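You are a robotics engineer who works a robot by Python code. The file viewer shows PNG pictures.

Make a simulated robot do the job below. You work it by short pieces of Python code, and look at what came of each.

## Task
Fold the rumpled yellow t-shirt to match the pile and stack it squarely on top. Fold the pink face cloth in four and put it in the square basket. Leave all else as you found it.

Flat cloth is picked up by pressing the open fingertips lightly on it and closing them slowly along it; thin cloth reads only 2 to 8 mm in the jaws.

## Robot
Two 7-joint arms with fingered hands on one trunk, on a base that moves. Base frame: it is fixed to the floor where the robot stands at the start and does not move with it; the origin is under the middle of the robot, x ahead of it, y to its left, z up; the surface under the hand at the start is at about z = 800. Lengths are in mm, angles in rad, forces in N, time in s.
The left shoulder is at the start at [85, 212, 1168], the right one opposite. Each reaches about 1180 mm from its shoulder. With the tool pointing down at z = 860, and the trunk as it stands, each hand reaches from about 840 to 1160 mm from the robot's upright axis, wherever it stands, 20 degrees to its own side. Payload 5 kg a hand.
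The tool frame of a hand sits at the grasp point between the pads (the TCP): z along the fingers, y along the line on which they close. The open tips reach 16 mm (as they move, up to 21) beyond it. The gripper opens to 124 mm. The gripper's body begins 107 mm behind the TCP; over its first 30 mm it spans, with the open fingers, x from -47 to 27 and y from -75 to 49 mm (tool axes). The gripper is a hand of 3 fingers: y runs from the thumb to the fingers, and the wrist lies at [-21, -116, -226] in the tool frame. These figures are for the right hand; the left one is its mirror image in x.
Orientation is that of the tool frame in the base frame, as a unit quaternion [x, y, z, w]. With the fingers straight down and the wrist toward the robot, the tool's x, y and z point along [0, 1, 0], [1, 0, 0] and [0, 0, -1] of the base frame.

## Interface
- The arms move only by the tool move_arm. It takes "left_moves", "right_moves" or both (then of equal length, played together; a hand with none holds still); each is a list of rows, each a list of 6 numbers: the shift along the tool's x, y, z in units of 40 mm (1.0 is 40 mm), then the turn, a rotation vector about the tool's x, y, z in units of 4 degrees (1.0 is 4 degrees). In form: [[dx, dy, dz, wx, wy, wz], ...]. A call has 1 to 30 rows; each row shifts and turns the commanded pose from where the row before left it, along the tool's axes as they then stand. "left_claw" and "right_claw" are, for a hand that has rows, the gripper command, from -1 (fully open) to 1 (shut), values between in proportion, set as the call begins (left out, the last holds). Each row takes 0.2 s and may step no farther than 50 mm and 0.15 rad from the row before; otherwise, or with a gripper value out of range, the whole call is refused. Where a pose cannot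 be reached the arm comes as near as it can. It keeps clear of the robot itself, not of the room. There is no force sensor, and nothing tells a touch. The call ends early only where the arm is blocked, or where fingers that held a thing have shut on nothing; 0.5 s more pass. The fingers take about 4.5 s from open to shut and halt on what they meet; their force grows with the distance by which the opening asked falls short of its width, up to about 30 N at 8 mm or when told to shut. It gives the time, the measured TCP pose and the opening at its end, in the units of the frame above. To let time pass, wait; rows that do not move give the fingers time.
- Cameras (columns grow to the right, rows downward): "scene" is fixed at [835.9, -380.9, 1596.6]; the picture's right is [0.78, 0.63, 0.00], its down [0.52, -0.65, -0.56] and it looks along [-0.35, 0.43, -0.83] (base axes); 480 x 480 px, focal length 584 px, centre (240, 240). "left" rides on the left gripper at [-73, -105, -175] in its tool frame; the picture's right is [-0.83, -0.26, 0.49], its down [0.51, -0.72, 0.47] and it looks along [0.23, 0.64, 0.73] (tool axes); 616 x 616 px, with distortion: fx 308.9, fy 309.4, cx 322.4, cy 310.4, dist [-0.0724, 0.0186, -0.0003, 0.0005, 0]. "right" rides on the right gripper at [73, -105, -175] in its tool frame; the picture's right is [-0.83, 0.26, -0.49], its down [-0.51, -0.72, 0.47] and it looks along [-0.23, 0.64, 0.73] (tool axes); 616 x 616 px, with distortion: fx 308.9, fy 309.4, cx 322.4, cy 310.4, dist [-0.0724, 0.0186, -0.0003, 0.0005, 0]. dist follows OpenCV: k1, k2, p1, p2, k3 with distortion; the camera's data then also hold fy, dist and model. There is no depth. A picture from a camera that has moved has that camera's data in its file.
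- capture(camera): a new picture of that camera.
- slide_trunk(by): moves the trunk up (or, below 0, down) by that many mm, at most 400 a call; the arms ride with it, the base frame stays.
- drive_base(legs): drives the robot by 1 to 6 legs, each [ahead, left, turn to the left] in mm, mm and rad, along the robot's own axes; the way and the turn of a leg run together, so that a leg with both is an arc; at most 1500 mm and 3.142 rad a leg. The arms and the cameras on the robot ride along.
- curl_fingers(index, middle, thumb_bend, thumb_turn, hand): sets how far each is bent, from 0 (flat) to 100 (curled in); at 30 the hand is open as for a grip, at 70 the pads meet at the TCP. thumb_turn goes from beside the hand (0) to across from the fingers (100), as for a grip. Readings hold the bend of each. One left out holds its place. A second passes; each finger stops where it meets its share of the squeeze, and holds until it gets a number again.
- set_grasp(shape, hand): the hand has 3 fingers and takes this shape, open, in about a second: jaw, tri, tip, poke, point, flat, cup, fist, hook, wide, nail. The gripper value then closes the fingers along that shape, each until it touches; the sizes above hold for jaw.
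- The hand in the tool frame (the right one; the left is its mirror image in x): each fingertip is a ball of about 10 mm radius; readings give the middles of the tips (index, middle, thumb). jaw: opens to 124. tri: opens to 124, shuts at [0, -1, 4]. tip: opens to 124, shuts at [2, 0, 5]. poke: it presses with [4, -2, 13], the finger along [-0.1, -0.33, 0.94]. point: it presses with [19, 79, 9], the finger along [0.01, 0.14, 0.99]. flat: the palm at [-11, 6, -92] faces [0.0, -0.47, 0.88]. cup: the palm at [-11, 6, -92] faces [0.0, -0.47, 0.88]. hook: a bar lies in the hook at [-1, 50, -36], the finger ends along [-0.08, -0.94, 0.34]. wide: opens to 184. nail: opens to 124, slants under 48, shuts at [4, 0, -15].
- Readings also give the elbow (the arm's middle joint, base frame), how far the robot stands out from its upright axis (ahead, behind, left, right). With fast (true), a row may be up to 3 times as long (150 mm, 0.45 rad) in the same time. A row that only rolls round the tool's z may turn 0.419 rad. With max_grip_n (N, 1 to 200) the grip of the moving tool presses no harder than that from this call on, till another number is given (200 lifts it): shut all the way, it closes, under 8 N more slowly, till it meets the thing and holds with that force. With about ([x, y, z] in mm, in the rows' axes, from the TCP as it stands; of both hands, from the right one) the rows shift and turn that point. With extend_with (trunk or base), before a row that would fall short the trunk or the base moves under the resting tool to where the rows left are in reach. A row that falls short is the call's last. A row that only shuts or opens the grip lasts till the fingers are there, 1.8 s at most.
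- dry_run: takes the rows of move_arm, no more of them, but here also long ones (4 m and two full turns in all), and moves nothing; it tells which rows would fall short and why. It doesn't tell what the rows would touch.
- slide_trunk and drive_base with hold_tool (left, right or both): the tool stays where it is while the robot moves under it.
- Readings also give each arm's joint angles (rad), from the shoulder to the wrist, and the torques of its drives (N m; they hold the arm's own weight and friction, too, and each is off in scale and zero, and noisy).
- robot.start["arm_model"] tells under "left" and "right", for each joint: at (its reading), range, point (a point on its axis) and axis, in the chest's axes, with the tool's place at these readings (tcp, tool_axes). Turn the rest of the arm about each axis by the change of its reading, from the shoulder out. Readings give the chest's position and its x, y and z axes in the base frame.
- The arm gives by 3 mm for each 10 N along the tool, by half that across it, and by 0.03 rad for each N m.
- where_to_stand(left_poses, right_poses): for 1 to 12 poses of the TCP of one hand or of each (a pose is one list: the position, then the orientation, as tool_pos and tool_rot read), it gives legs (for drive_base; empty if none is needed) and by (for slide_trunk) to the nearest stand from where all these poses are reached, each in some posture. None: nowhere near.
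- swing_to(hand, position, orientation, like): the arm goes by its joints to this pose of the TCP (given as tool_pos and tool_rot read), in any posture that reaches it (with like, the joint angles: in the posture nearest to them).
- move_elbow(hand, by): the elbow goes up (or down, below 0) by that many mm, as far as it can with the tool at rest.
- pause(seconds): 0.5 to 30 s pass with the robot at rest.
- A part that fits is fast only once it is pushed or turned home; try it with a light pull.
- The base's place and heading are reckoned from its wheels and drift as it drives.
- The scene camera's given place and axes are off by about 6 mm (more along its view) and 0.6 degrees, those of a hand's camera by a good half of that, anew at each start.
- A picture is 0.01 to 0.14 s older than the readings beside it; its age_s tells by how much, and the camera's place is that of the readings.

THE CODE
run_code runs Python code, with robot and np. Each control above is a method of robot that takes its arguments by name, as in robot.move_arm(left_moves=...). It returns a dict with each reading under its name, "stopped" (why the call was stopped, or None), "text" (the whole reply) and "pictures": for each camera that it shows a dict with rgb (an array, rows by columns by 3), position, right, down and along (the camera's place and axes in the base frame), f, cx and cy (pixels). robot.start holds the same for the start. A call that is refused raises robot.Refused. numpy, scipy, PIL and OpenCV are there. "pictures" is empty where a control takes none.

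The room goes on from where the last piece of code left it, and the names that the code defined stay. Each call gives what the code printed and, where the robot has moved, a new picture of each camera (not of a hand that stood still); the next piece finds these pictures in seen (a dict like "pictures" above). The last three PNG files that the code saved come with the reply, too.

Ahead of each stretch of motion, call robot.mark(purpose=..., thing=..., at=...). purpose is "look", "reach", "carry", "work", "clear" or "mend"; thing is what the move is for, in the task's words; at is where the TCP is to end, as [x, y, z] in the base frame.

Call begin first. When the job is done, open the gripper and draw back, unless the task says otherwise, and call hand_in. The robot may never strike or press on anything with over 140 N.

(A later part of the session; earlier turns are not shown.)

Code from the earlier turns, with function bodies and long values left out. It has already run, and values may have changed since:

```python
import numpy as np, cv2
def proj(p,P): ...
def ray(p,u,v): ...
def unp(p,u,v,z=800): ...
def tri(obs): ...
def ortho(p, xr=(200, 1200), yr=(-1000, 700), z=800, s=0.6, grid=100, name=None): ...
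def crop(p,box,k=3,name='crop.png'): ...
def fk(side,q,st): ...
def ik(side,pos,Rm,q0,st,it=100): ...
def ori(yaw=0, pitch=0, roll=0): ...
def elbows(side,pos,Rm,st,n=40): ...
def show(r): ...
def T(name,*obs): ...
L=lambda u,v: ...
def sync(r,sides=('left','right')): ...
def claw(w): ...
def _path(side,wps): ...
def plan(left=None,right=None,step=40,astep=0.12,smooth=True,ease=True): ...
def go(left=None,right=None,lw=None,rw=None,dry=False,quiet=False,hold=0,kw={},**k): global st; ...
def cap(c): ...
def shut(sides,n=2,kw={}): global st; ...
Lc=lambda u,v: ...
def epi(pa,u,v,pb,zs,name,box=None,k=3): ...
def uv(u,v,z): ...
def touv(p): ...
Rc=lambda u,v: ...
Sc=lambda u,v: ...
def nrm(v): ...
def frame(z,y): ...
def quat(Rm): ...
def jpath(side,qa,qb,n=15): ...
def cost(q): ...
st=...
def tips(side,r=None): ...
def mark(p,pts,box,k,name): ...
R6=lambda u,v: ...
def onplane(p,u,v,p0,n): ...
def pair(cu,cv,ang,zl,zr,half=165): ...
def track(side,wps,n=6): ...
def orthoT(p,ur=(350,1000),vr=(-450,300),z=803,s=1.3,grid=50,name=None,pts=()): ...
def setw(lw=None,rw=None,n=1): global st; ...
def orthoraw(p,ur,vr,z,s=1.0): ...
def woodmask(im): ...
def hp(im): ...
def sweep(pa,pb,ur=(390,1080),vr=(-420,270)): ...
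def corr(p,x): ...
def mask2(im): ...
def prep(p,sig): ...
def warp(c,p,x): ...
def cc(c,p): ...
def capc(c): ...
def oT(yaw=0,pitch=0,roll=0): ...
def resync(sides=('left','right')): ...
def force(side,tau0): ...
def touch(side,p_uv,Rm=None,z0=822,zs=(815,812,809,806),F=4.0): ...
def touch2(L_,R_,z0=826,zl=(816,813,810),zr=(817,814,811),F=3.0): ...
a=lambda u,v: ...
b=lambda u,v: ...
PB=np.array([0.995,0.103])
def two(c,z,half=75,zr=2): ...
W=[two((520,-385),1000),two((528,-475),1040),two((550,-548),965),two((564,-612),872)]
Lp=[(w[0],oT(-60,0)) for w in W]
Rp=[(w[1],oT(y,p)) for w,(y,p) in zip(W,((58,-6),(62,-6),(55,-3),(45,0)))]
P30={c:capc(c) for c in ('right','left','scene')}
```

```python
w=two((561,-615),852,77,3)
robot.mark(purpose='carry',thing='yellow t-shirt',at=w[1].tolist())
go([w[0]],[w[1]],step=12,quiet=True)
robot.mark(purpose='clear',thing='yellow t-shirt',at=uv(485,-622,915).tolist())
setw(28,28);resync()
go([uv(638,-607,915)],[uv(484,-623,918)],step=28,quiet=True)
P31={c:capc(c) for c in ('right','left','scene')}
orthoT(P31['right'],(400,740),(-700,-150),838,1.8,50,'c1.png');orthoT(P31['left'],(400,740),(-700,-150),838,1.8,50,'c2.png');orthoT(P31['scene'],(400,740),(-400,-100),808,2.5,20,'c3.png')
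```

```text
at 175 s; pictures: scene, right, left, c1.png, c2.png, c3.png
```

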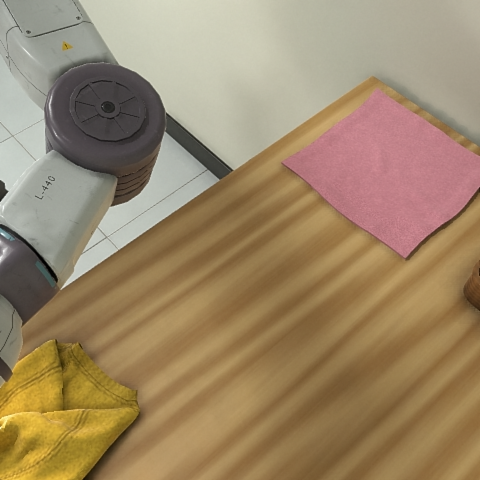

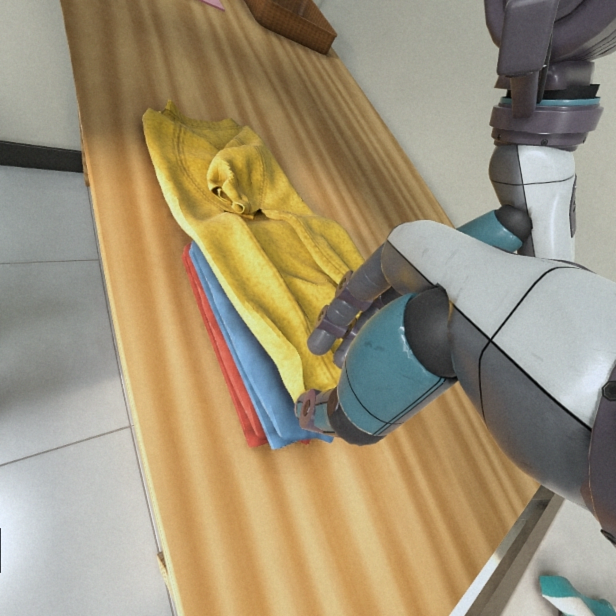

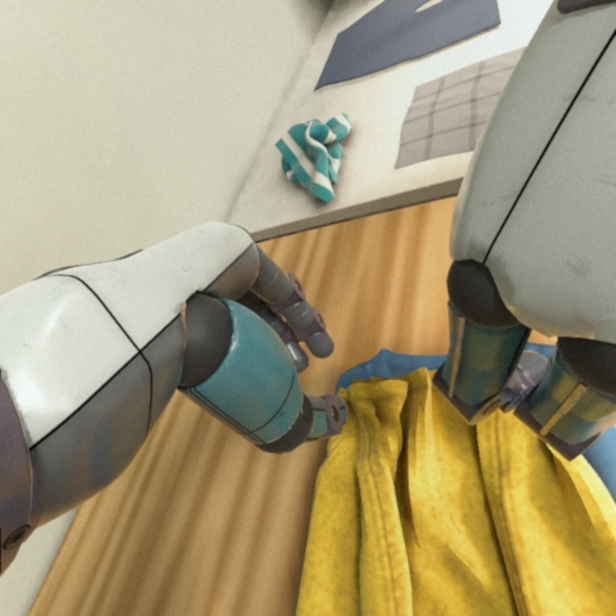

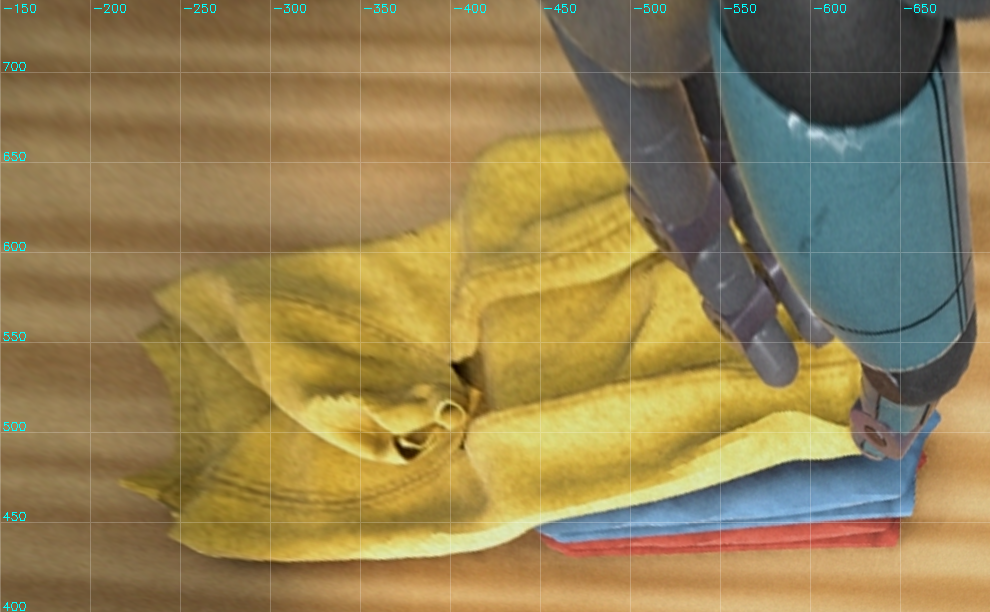

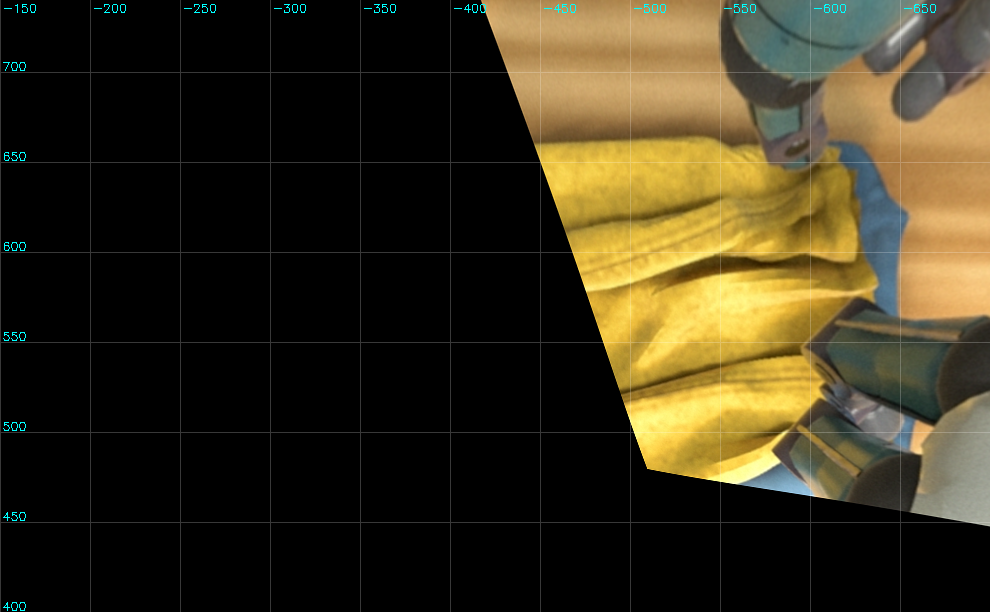

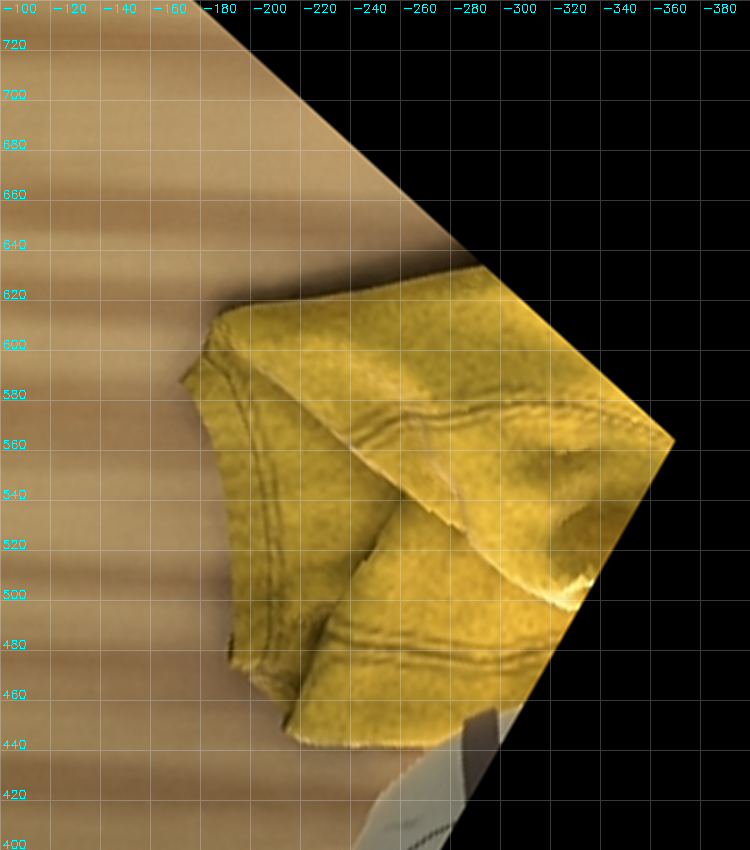

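```python
resync()
Lp=[(uv(590,-440,925),oT(-62,0)),(uv(500,-290,905),oT(-66,0)),(uv(464,-226,860),oT(-70,0))]
Rp=[(uv(505,-615,935),oT(52,0)),(uv(585,-440,930),oT(68,0)),(uv(598,-200,862),oT(80,0))]
go(Lp,Rp,dry=True)
robot.mark(purpose='reach',thing='yellow t-shirt',at=uv(598,-200,818).tolist())
go(Lp,Rp,lw=40,rw=40,step=35)
P32={c:capc(c) for c in ('right','left','scene')}
tp=[touv(t) for t in [*tips('right'),*tips('left')]]
orthoT(P32['right'],(400,700),(-340,-100),808,3,20,'c1.png',tp);orthoT(P32['left'],(400,700),(-340,-100),808,3,20,'c2.png',tp)
```

```text
17 rows: every row is in reach
left fingertips at the last pose, as now bent (base frame): [[421.0, -320.0, 855.0], [445.0, -315.0, 855.0], [419.0, -270.0, 856.0]]
right fingertips at the last pose, as now bent (base frame): [[559.0, -265.0, 856.0], [583.0, -272.0, 856.0], [552.0, -313.0, 858.0]]
left err [ 0.5  0.1 -0.8] [ 0.1  0.  -0.1]
right err [ 0.3 -0.4 -1.1] [-0.2  0.  -0.1]
left pos [424.5, -294.2, 859.2] z [-0.  0. -1.] y [ 0.19 -0.98 -0.  ] w 39.6 elb [390.0, 261.1, 1142.0] q [ 1.46  0.82 -1.58  2.2   0.94 -0.85  0.26]
right pos [560.7, -289.5, 860.9] z [-0. -0. -1.] y [ 0.32  0.95 -0.  ] w 38.3 elb [303.1, -754.0, 1217.3] q [ 1.74  0.67 -1.78  1.82  1.51 -0.66 -0.3 ]
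stopped None clock 179.8 chest [-23.0, -215.4, 1310.4] base [-58.8, -210.0, -0.151]
at 180 s; pictures: scene, right, left, c1.png, c2.png
```

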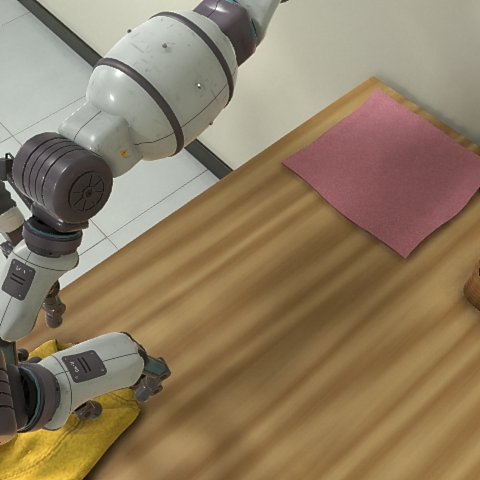

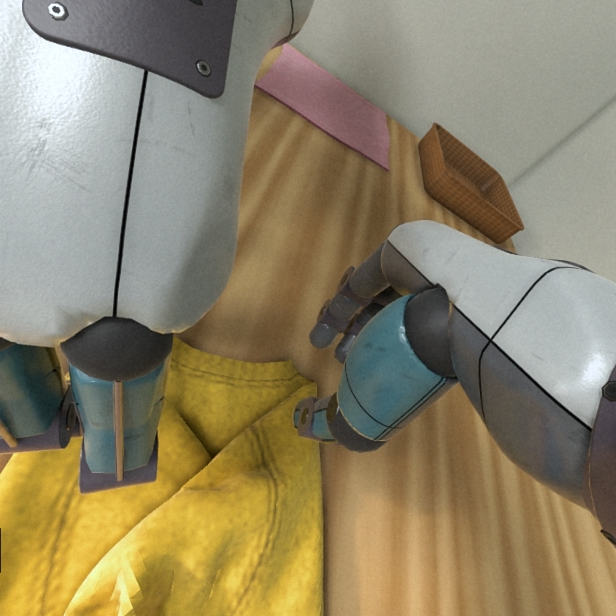

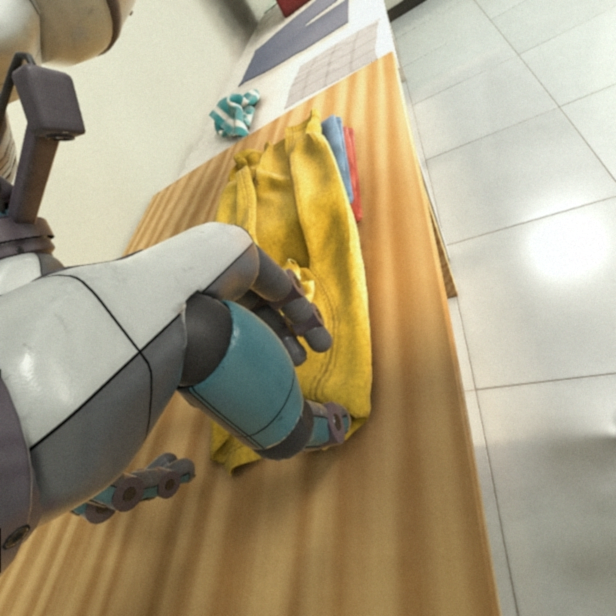

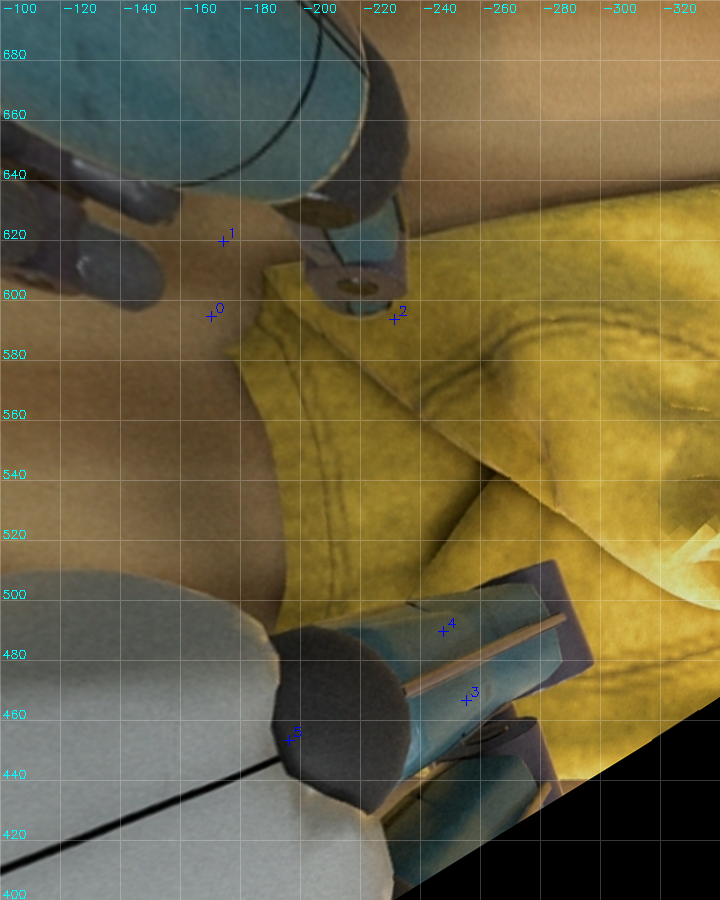

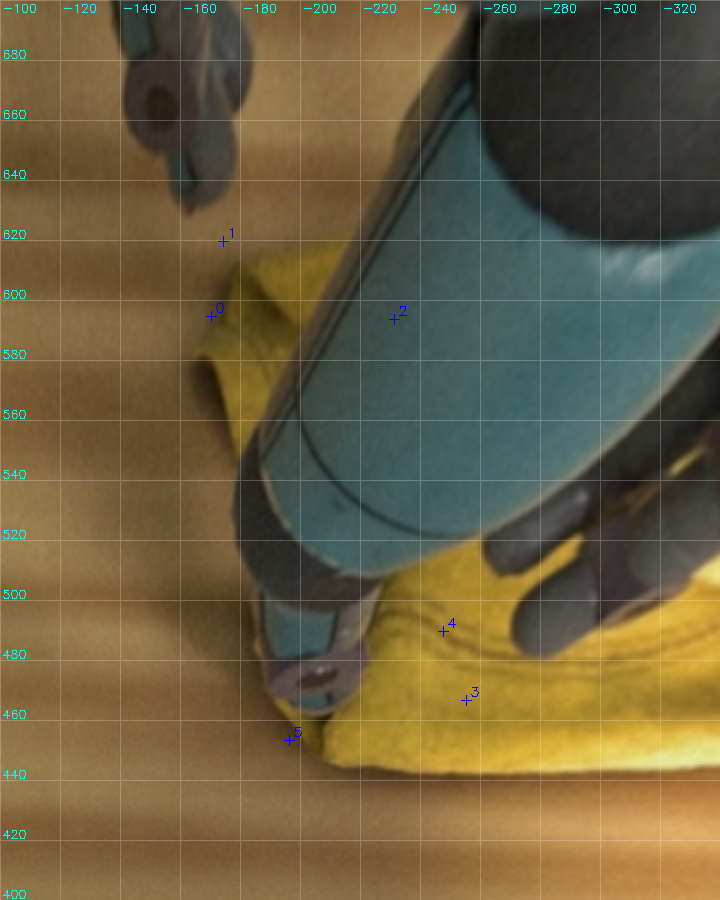

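```python
resync()
robot.mark(purpose='reach',thing='yellow t-shirt',at=uv(598,-199,817).tolist())
go([(uv(457,-216,830),oT(-70,1))],[(uv(598,-199,832),oT(84,-2))],lw=34,rw=33,step=11,quiet=True)
touch2((457,-216),(598,-199),zl=(813,810,807),zr=(817,814,811))
print(st['left_fingertips'],st['right_fingertips'])
P33={c:capc(c) for c in ('right','left')}
crop(P33['left'],(220,280,440,480),3,'c1.png');crop(P33['right'],(200,280,440,480),3,'c2.png')
```

```text
left 813 [ 456.6 -216.6  815.3] 1.5 [ 2.3 -3.4  2.5]
right 817 [ 597.6 -198.7  819.8] 2.0 [ 0.8 -0.1  3.6]
left 810 [ 456.7 -217.4  813.9] 3.1 [ 2.2 -2.   6.7]
[[-8.3, 26.3, 4.2], [14.8, 26.5, 4.0], [0.5, -27.4, 3.2]] [[8.9, 25.5, 4.8], [-15.8, 24.9, 5.1], [-0.3, -27.2, 4.2]]
at 182 s; pictures: scene, right, left, c1.png, c2.png
```

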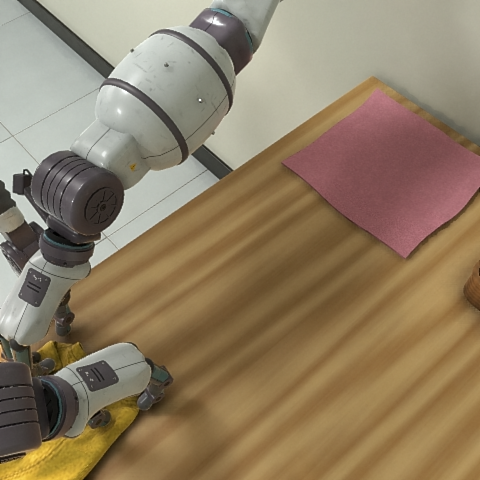

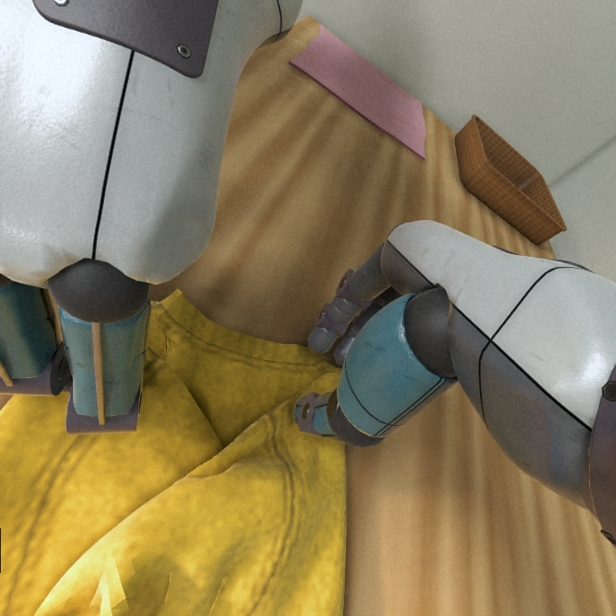

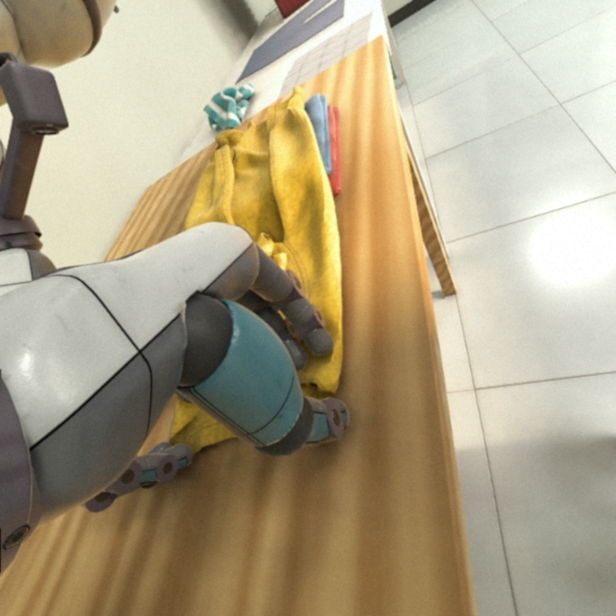

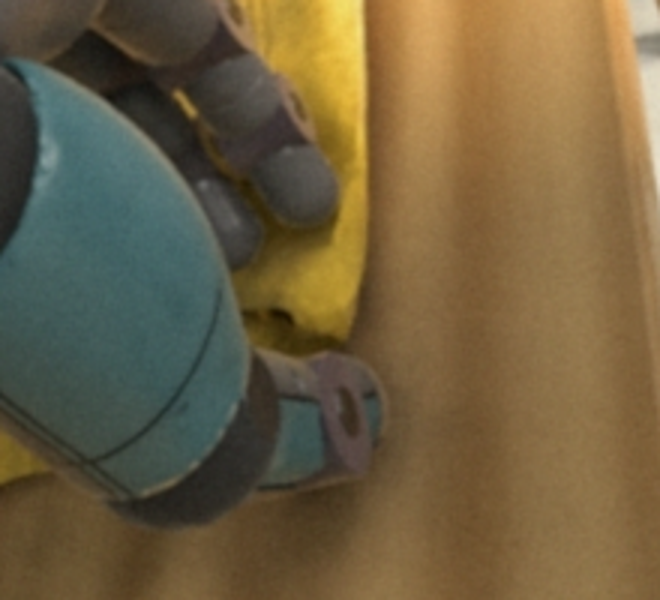

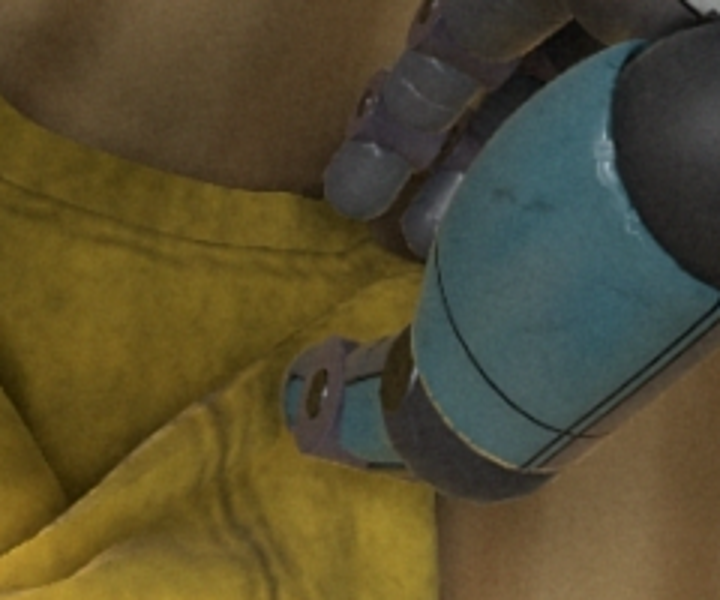

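```python
robot.mark(purpose='reach',thing='yellow t-shirt',at=uv(598,-199,816).tolist())
go([(uv(457,-216,810.5),oT(-70,1))],[(uv(598,-199,816),oT(84,0))],lw=0,rw=0,hold=8,quiet=True)
print(st['left_fingertips'],st['right_fingertips'])
robot.mark(purpose='work',thing='yellow t-shirt',at=uv(600,-218,872).tolist())
go([uv(459,-234,868)],[uv(600,-217,872)],step=18,quiet=True)
print(st['left_fingertips'],st['right_fingertips'])
```

```text
[[-10.0, 7.9, 5.1], [15.6, 4.2, 4.6], [0.1, -8.8, 3.5]] [[8.0, -3.9, 2.8], [-14.0, 0.3, 3.4], [-0.7, -14.7, 1.5]]
[[-8.6, 8.2, 4.8], [15.6, 4.2, 4.6], [0.1, -8.8, 3.5]] [[8.9, -3.2, 2.8], [-16.1, -0.2, 4.3], [-0.9, -12.3, 2.8]]
at 186 s; pictures: scene, right, left
```

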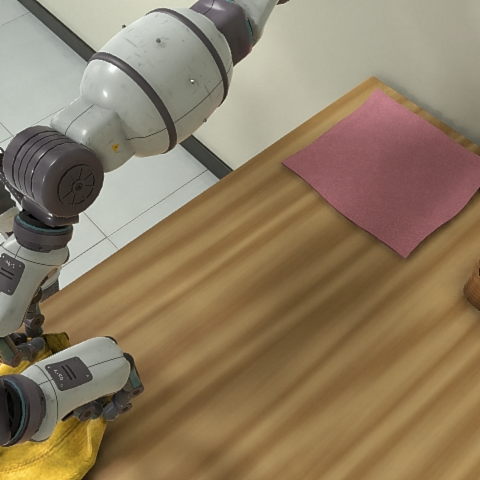

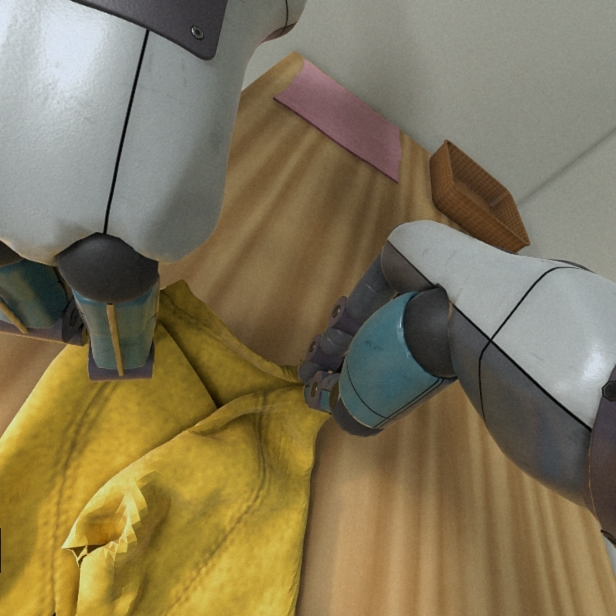

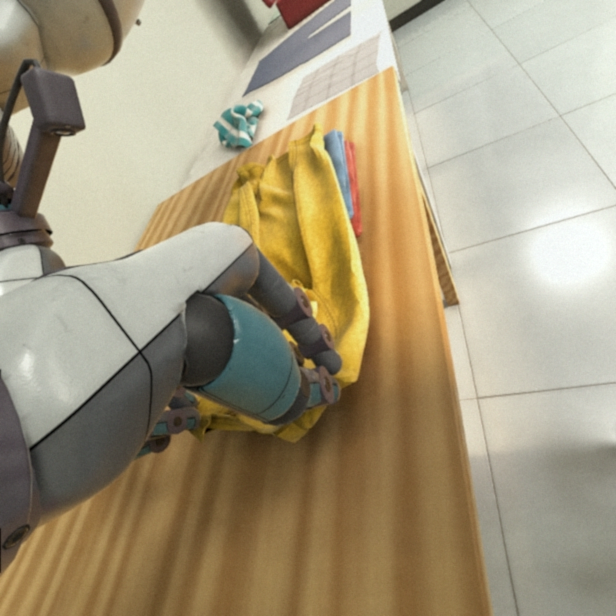

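```python
def two2(c,z,half=71): c=np.array(c,float);return uv(*(c-half*PB),z),uv(*(c+half*PB),z+3)
W=[two2((533,-285),945),two2((539,-365),1015),two2((545,-440),1026),two2((554,-528),962),two2((562,-606),893)]
Lp=[(w[0],oT(y,p)) for w,(y,p) in zip(W,((-72,3),(-75,0),(-77,-6),(-79,-15),(-80,-22)))]
Rp=[(w[1],oT(y,p)) for w,(y,p) in zip(W,((85,-2),(87,0),(88,6),(89,15),(90,22)))]
go(Lp,Rp,dry=True);track('left',Lp);track('right',Rp)
```

```text
14 rows: every row is in reach
left fingertips at the last pose, as now bent (base frame): [[383.0, -687.0, 886.0], [408.0, -683.0, 889.0], [391.0, -672.0, 894.0]]
right fingertips at the last pose, as now bent (base frame): [[525.0, -688.0, 893.0], [547.0, -692.0, 893.0], [533.0, -699.0, 891.0]]
left 0 [ 1.55  0.7  -1.51  2.24  1.01 -0.94  0.34] elbow [ 391.  275. 1160.] wrist [ 443. -164. 1164.]
left 1 [ 1.68  0.48 -1.46  2.15  1.15 -1.08  0.38] elbow [ 456.  186. 1198.] wrist [ 459. -255. 1241.]
left 2 [ 1.75  0.27 -1.48  1.98  1.23 -1.17  0.38] elbow [ 492.   87. 1220.] wrist [ 474. -353. 1262.]
left 3 [ 1.73  0.01 -1.57  1.67  1.26 -1.22  0.3 ] elbow [ 498.  -36. 1209.] wrist [ 494. -479. 1210.]
left 4 [ 1.68 -0.23 -1.64  1.32  1.29 -1.24  0.18] elbow [ 472. -147. 1187.] wrist [ 508. -587. 1146.]
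right 0 [ 1.83  0.81 -1.71  1.88  1.74 -0.84 -0.55] elbow [ 379. -752. 1261.] wrist [ 615. -387. 1177.]
right 1 [ 1.87  0.97 -1.62  1.88  1.93 -0.97 -0.75] elbow [ 328. -801. 1284.] wrist [ 625. -474. 1244.]
right 2 [ 1.82  1.09 -1.55  1.81  2.12 -1.02 -1.01] elbow [ 278. -836. 1275.] wrist [ 632. -572. 1241.]
right 3 [ 1.64  1.17 -1.5   1.63  2.36 -1.07 -1.42] elbow [ 240. -854. 1242.] wrist [ 642. -691. 1153.]
right 4 [ 1.5   1.14 -1.47  1.35  2.55 -1.22 -1.75] elbow [ 239. -848. 1208.] wrist [ 653. -791. 1062.]
at 188 s; pictures: scene
```

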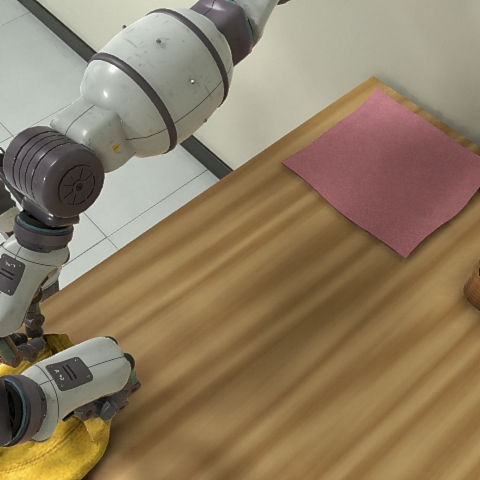

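```python
robot.mark(purpose='work',thing='yellow t-shirt',at=W[-1][1].tolist())
go(Lp,Rp,step=22,astep=0.1)
P34={c:capc(c) for c in ('right','left')}
orthoT(P34['right'],(400,720),(-700,-360),850,2.6,20,'c1.png');orthoT(P34['left'],(400,720),(-700,-360),850,2.6,20,'c2.png')
```

```text
STOPPED clock: 190.9
left_tool_pos: [399.5, -523.2, 1025.2]
left_tool_rot: [0.998, 0.036, -0.002, -0.06]
left_gripper_width: 0.0
left_shape: jaw
left_bend: [70.0, 71.0, 70.0, 100.0]
left_fingertips: [[-8.6, 8.2, 4.8], [15.6, 4.2, 4.6], [0.1, -8.8, 3.5]]
left_joint angles: [1.763, 0.248, -1.491, 1.957, 1.243, -1.175, 0.379]
left_joint torques: [39.77, 0.2, 21.37, 3.21, -0.24, 1.14, -0.02]
left_elbow: [501.9, 1.1, 1226.0]
right_tool_pos: [541.8, -531.1, 1028.3]
right_tool_rot: [0.095, 0.994, 0.059, 0.007]
right_gripper_width: 0.0
right_shape: jaw
right_bend: [71.0, 72.0, 71.0, 100.0]
right_fingertips: [[9.0, 4.1, 5.0], [-16.7, 2.7, 2.6], [-2.3, -7.2, 1.6]]
right_joint angles: [1.808, 1.105, -1.543, 1.808, 2.131, -1.026, -1.037]
right_joint torques: [31.84, 0.98, 16.48, 1.16, 1.13, 0.58, 0.47]
right_elbow: [141.1, -871.9, 1273.0]
left joints allow a turn about the tool's z of: [1.571, -2.269]
right joints allow a turn about the tool's z of: [1.047, -2.443]
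trunk travel left (down, up): [-491.0, 72.0]
robot x, y, heading: [-58.9, -210.0, -0.151]
stands out: [720.0, 260.0, 360.0, 710.0]
chest position: [-23.2, -217.2, 1310.1]
chest axes: [[0.9235, -0.1441, -0.3556], [0.1548, 0.9879, 0.0017], [0.3511, -0.0566, 0.9346]]
stopped in row 15 (right hand): the held thing left the tool; the commanded pose is now the measured one
at 191 s; pictures: scene, right, left, c1.png, c2.png
```

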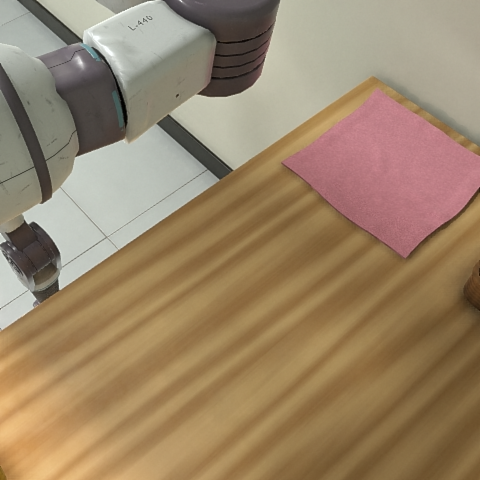

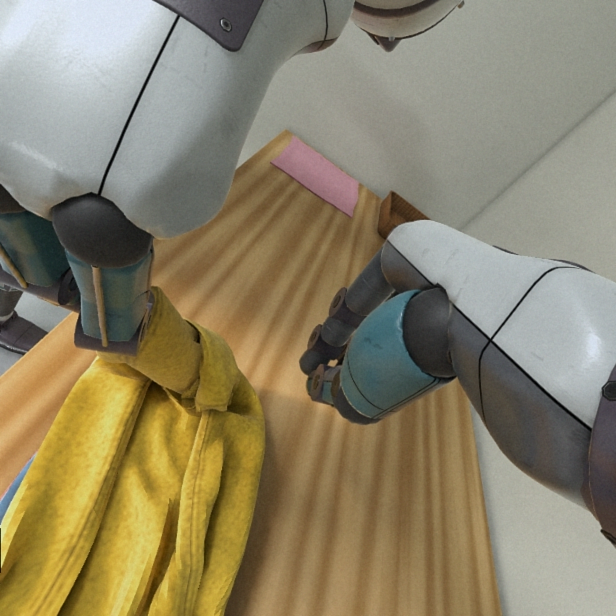

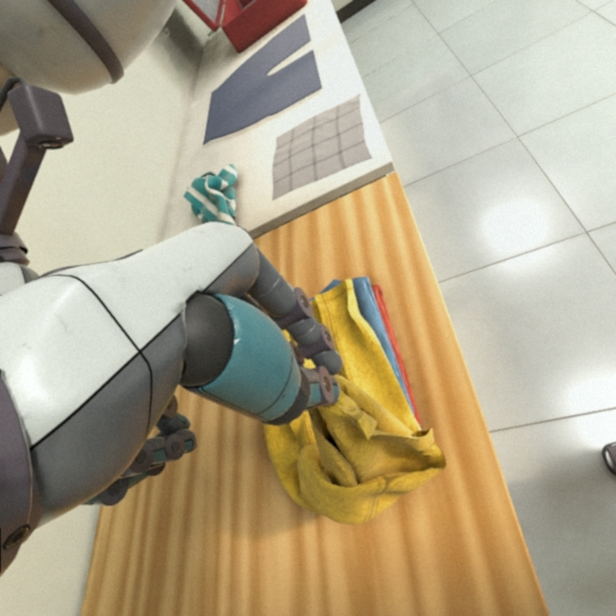

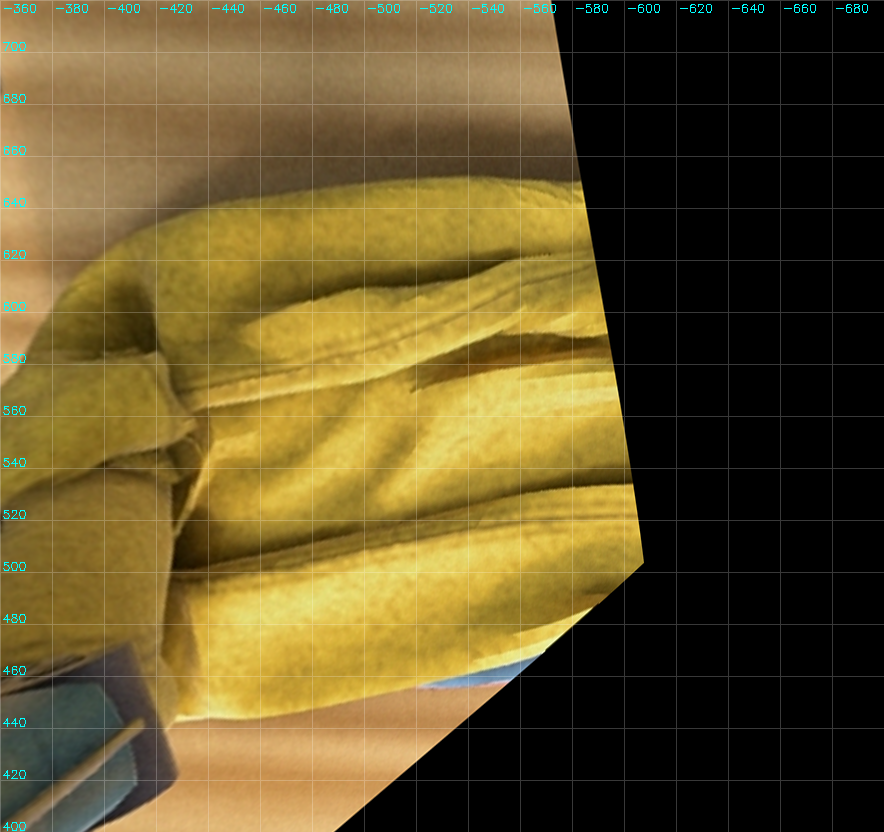

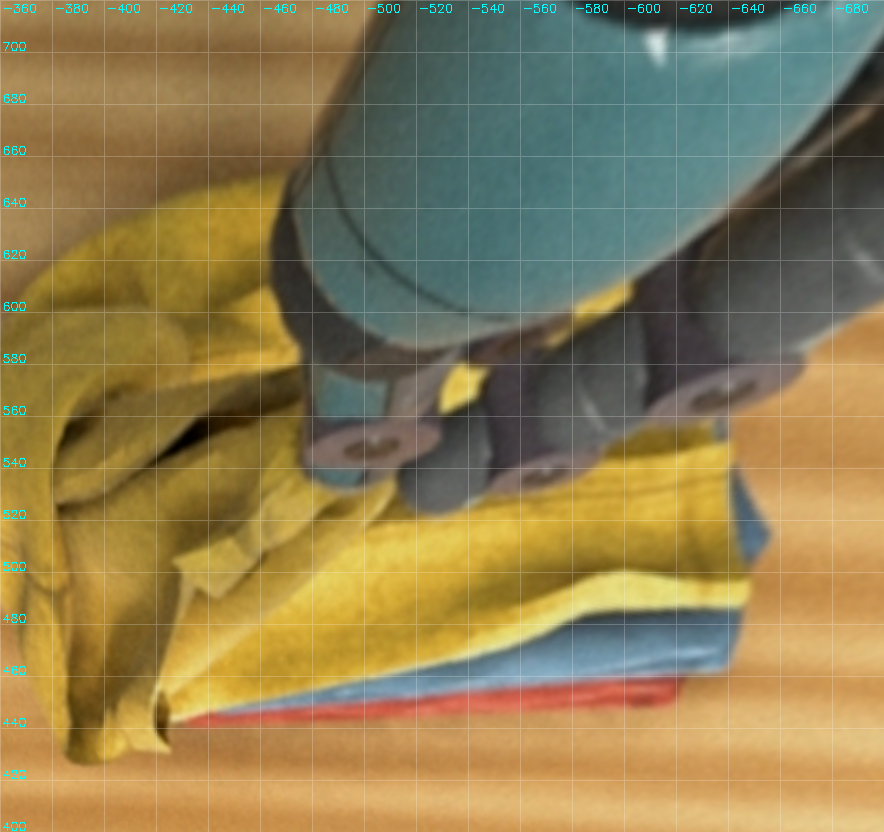

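```python
P34={c:capc(c) for c in ('right','left')}
crop(P34['left'],(240,340,480,550),4,'c1.png');crop(P34['right'],(40,260,300,500),4,'c2.png')
print(touv(st['left_tool_pos']),touv(st['right_tool_pos']),touv(P34['left']['position']),touv(P34['right']['position']))
```

```text
[ 474.84 -455.92 1025.2 ] [ 616.67 -441.96 1028.3 ] [ 380.   -388.23 1214.67] [ 532.   -569.66 1188.73]
at 192 s; pictures: c1.png, c2.png
```

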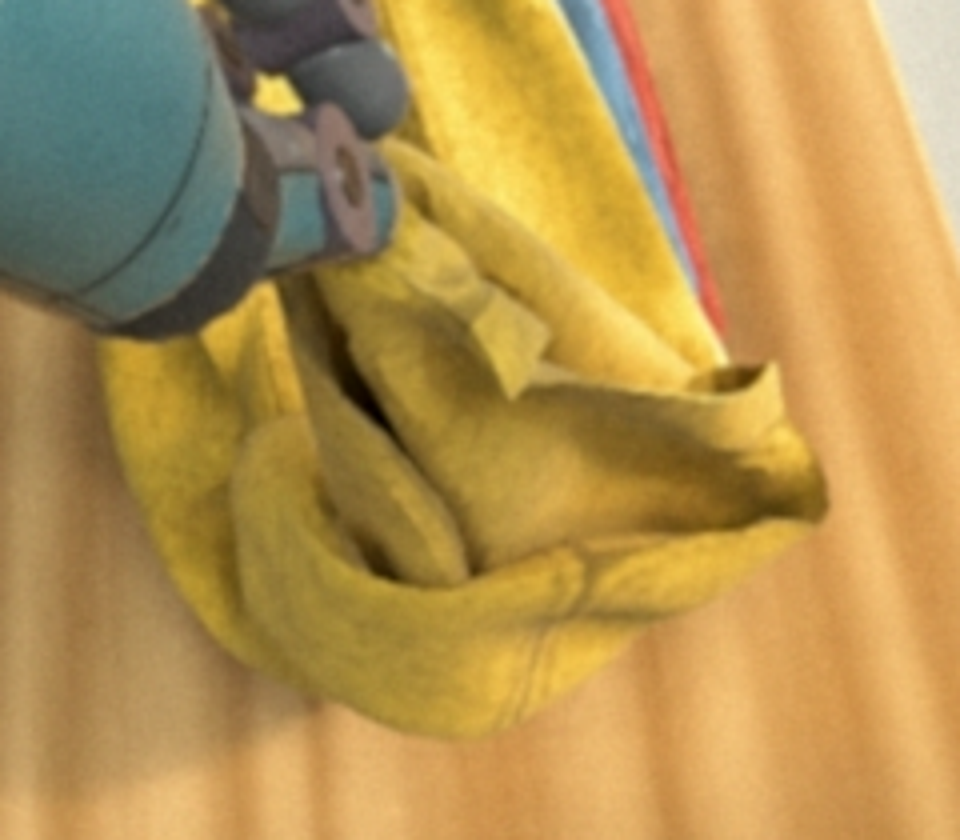

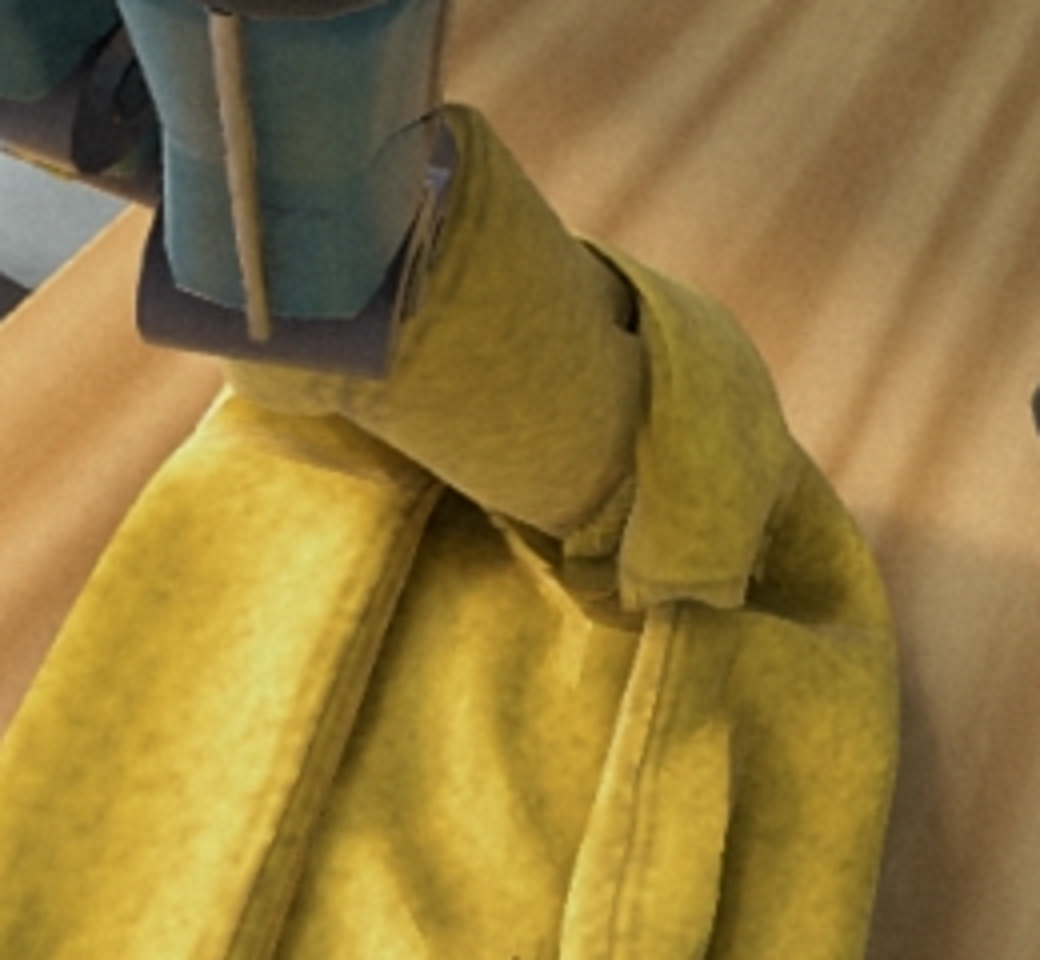

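```python
Lp=[(uv(483,-536,966),oT(-79,-14)),(uv(489,-612,897),oT(-80,-22))]
Rp=[(uv(650,-560,1020),oT(88,10)),(uv(670,-670,990),oT(88,12))]
go(Lp,Rp,dry=True)
robot.mark(purpose='mend',thing='yellow t-shirt',at=Lp[-1][0].tolist())
go(Lp,Rp,step=22,astep=0.1,rw=40)
P35={c:capc(c) for c in ('right','left')}
orthoT(P35['right'],(380,720),(-700,-320),855,2.4,20,'c1.png');orthoT(P35['left'],(380,720),(-700,-320),855,2.4,20,'c2.png')
```

```text
7 rows: every row is in reach
left fingertips at the last pose, as now bent (base frame): [[381.0, -684.0, 890.0], [405.0, -680.0, 892.0], [389.0, -668.0, 897.0]]
right fingertips at the last pose, as now bent (base frame): [[551.0, -755.0, 987.0], [576.0, -760.0, 988.0], [560.0, -772.0, 987.0]]
left err [-0.2  1.9  0.6] [ 0.   0.2 -0.2]
right err [0.2 1.8 1.1] [0.  0.1 0.1]
left pos [389.4, -677.7, 897.6] z [-0.01  0.37 -0.93] y [ 0.01 -0.93 -0.37] w 0.0 elb [444.1, -214.0, 1181.1] q [ 1.67 -0.22 -1.62  1.34  1.27 -1.26  0.18]
right pos [559.8, -762.8, 991.1] z [ 0.04  0.2  -0.98] y [0.18 0.96 0.21] w 40.3 elb [116.0, -879.1, 1254.0] q [ 1.7   1.15 -1.48  1.29  2.38 -1.35 -1.57]
stopped None clock 194.4 chest [-23.3, -215.0, 1310.7] base [-58.9, -209.9, -0.151]
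at 194 s; pictures: scene, right, left, c1.png, c2.png
```

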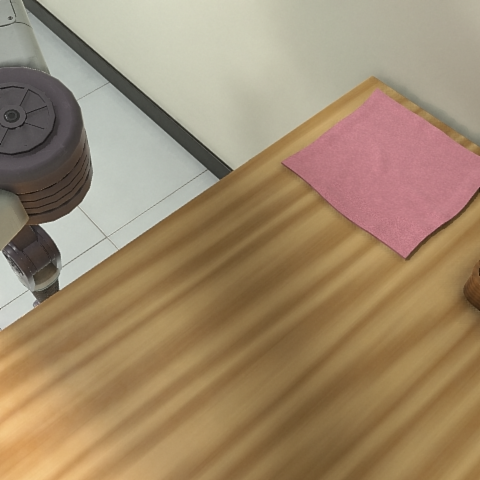

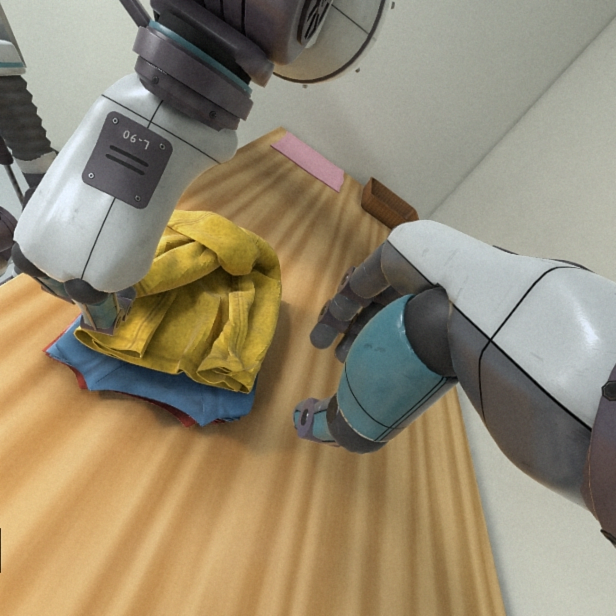

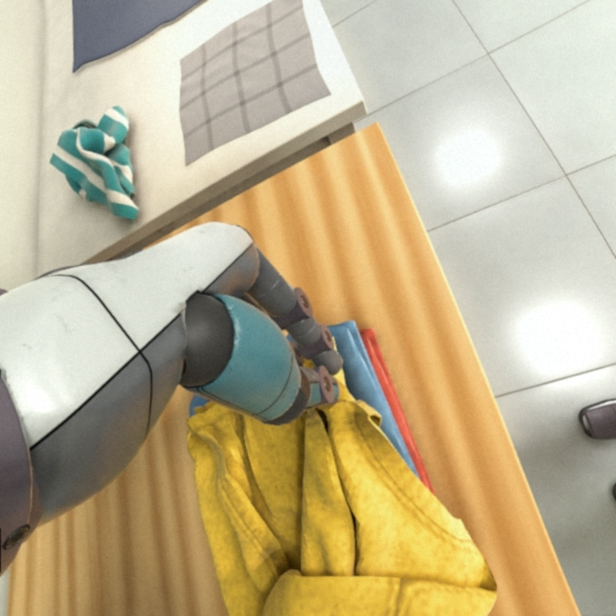

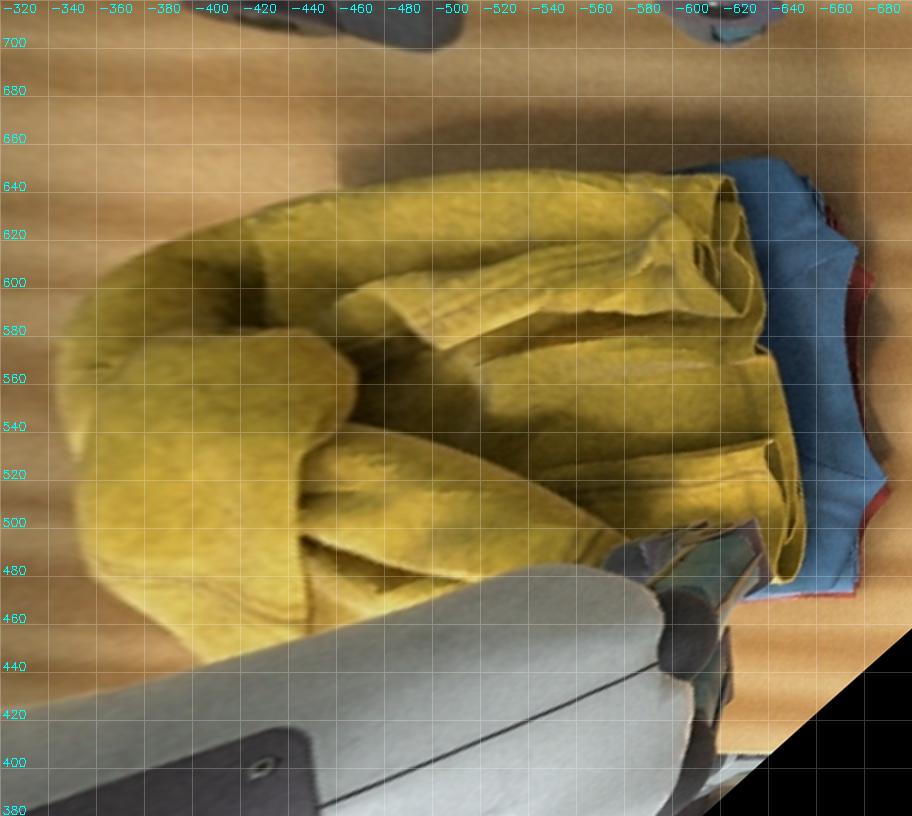

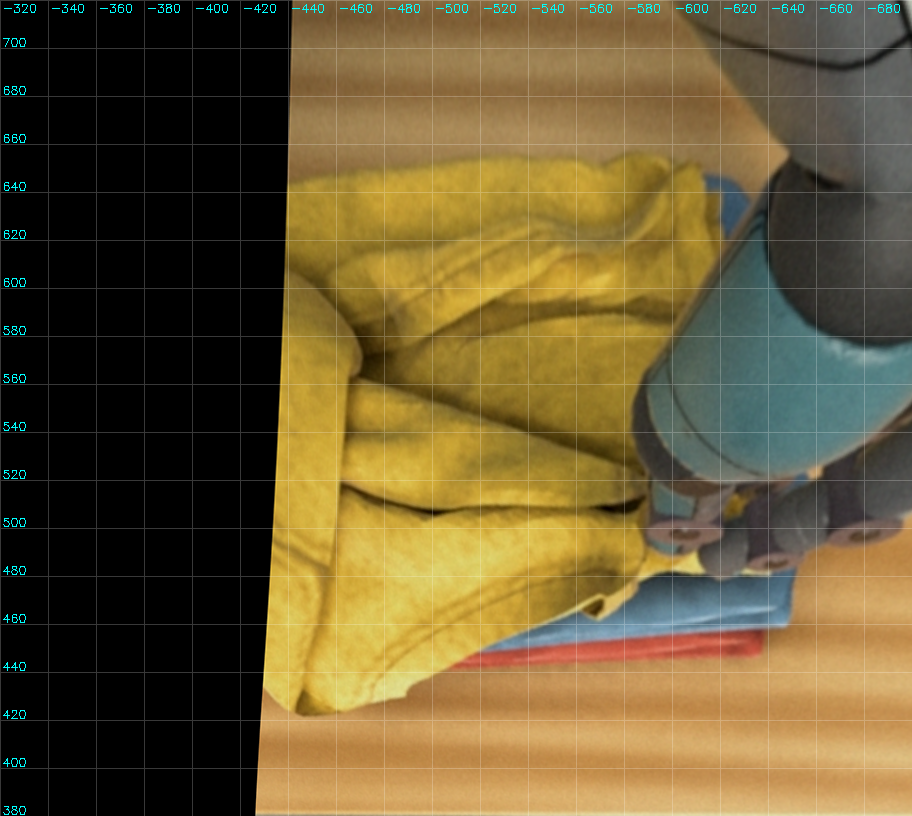

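```python
resync()
robot.mark(purpose='mend',thing='yellow t-shirt',at=uv(486,-620,873).tolist())
go([uv(486,-620,873)],step=12,quiet=True)
setw(lw=28)
robot.mark(purpose='mend',thing='yellow t-shirt',at=uv(440,-440,955).tolist())
Lp=[(uv(484,-636,925),oT(-76,-16)),(uv(465,-540,965),oT(-55,-4)),(uv(440,-440,955),oT(-35,0))]
go(Lp,lw=44,step=30)
P36={c:capc(c) for c in ('right','left')}
crop(P36['left'],(260,200,616,560),3,'c1.png');crop(P36['right'],(20,160,300,440),4,'c2.png')
```

```text
left err [ 0.7 -0.3  0.4] [-0.2 -0.2 -0.1]
left pos [368.2, -502.4, 955.4] z [ 0. -0. -1.] y [ 0.72 -0.69  0.  ] w 43.6 elb [476.9, -3.0, 1133.9] q [ 1.57  0.23 -1.57  2.17  0.61 -1.51  1.27]
right pos [559.6, -762.9, 990.6] z [ 0.04  0.2  -0.98] y [0.18 0.96 0.21] w 40.3 elb [115.1, -879.2, 1254.1] q [ 1.7   1.15 -1.48  1.29  2.38 -1.35 -1.57]
stopped None clock 199.5 chest [-23.1, -215.3, 1310.5] base [-58.9, -209.9, -0.151]
at 199 s; pictures: scene, left, c1.png, c2.png
```

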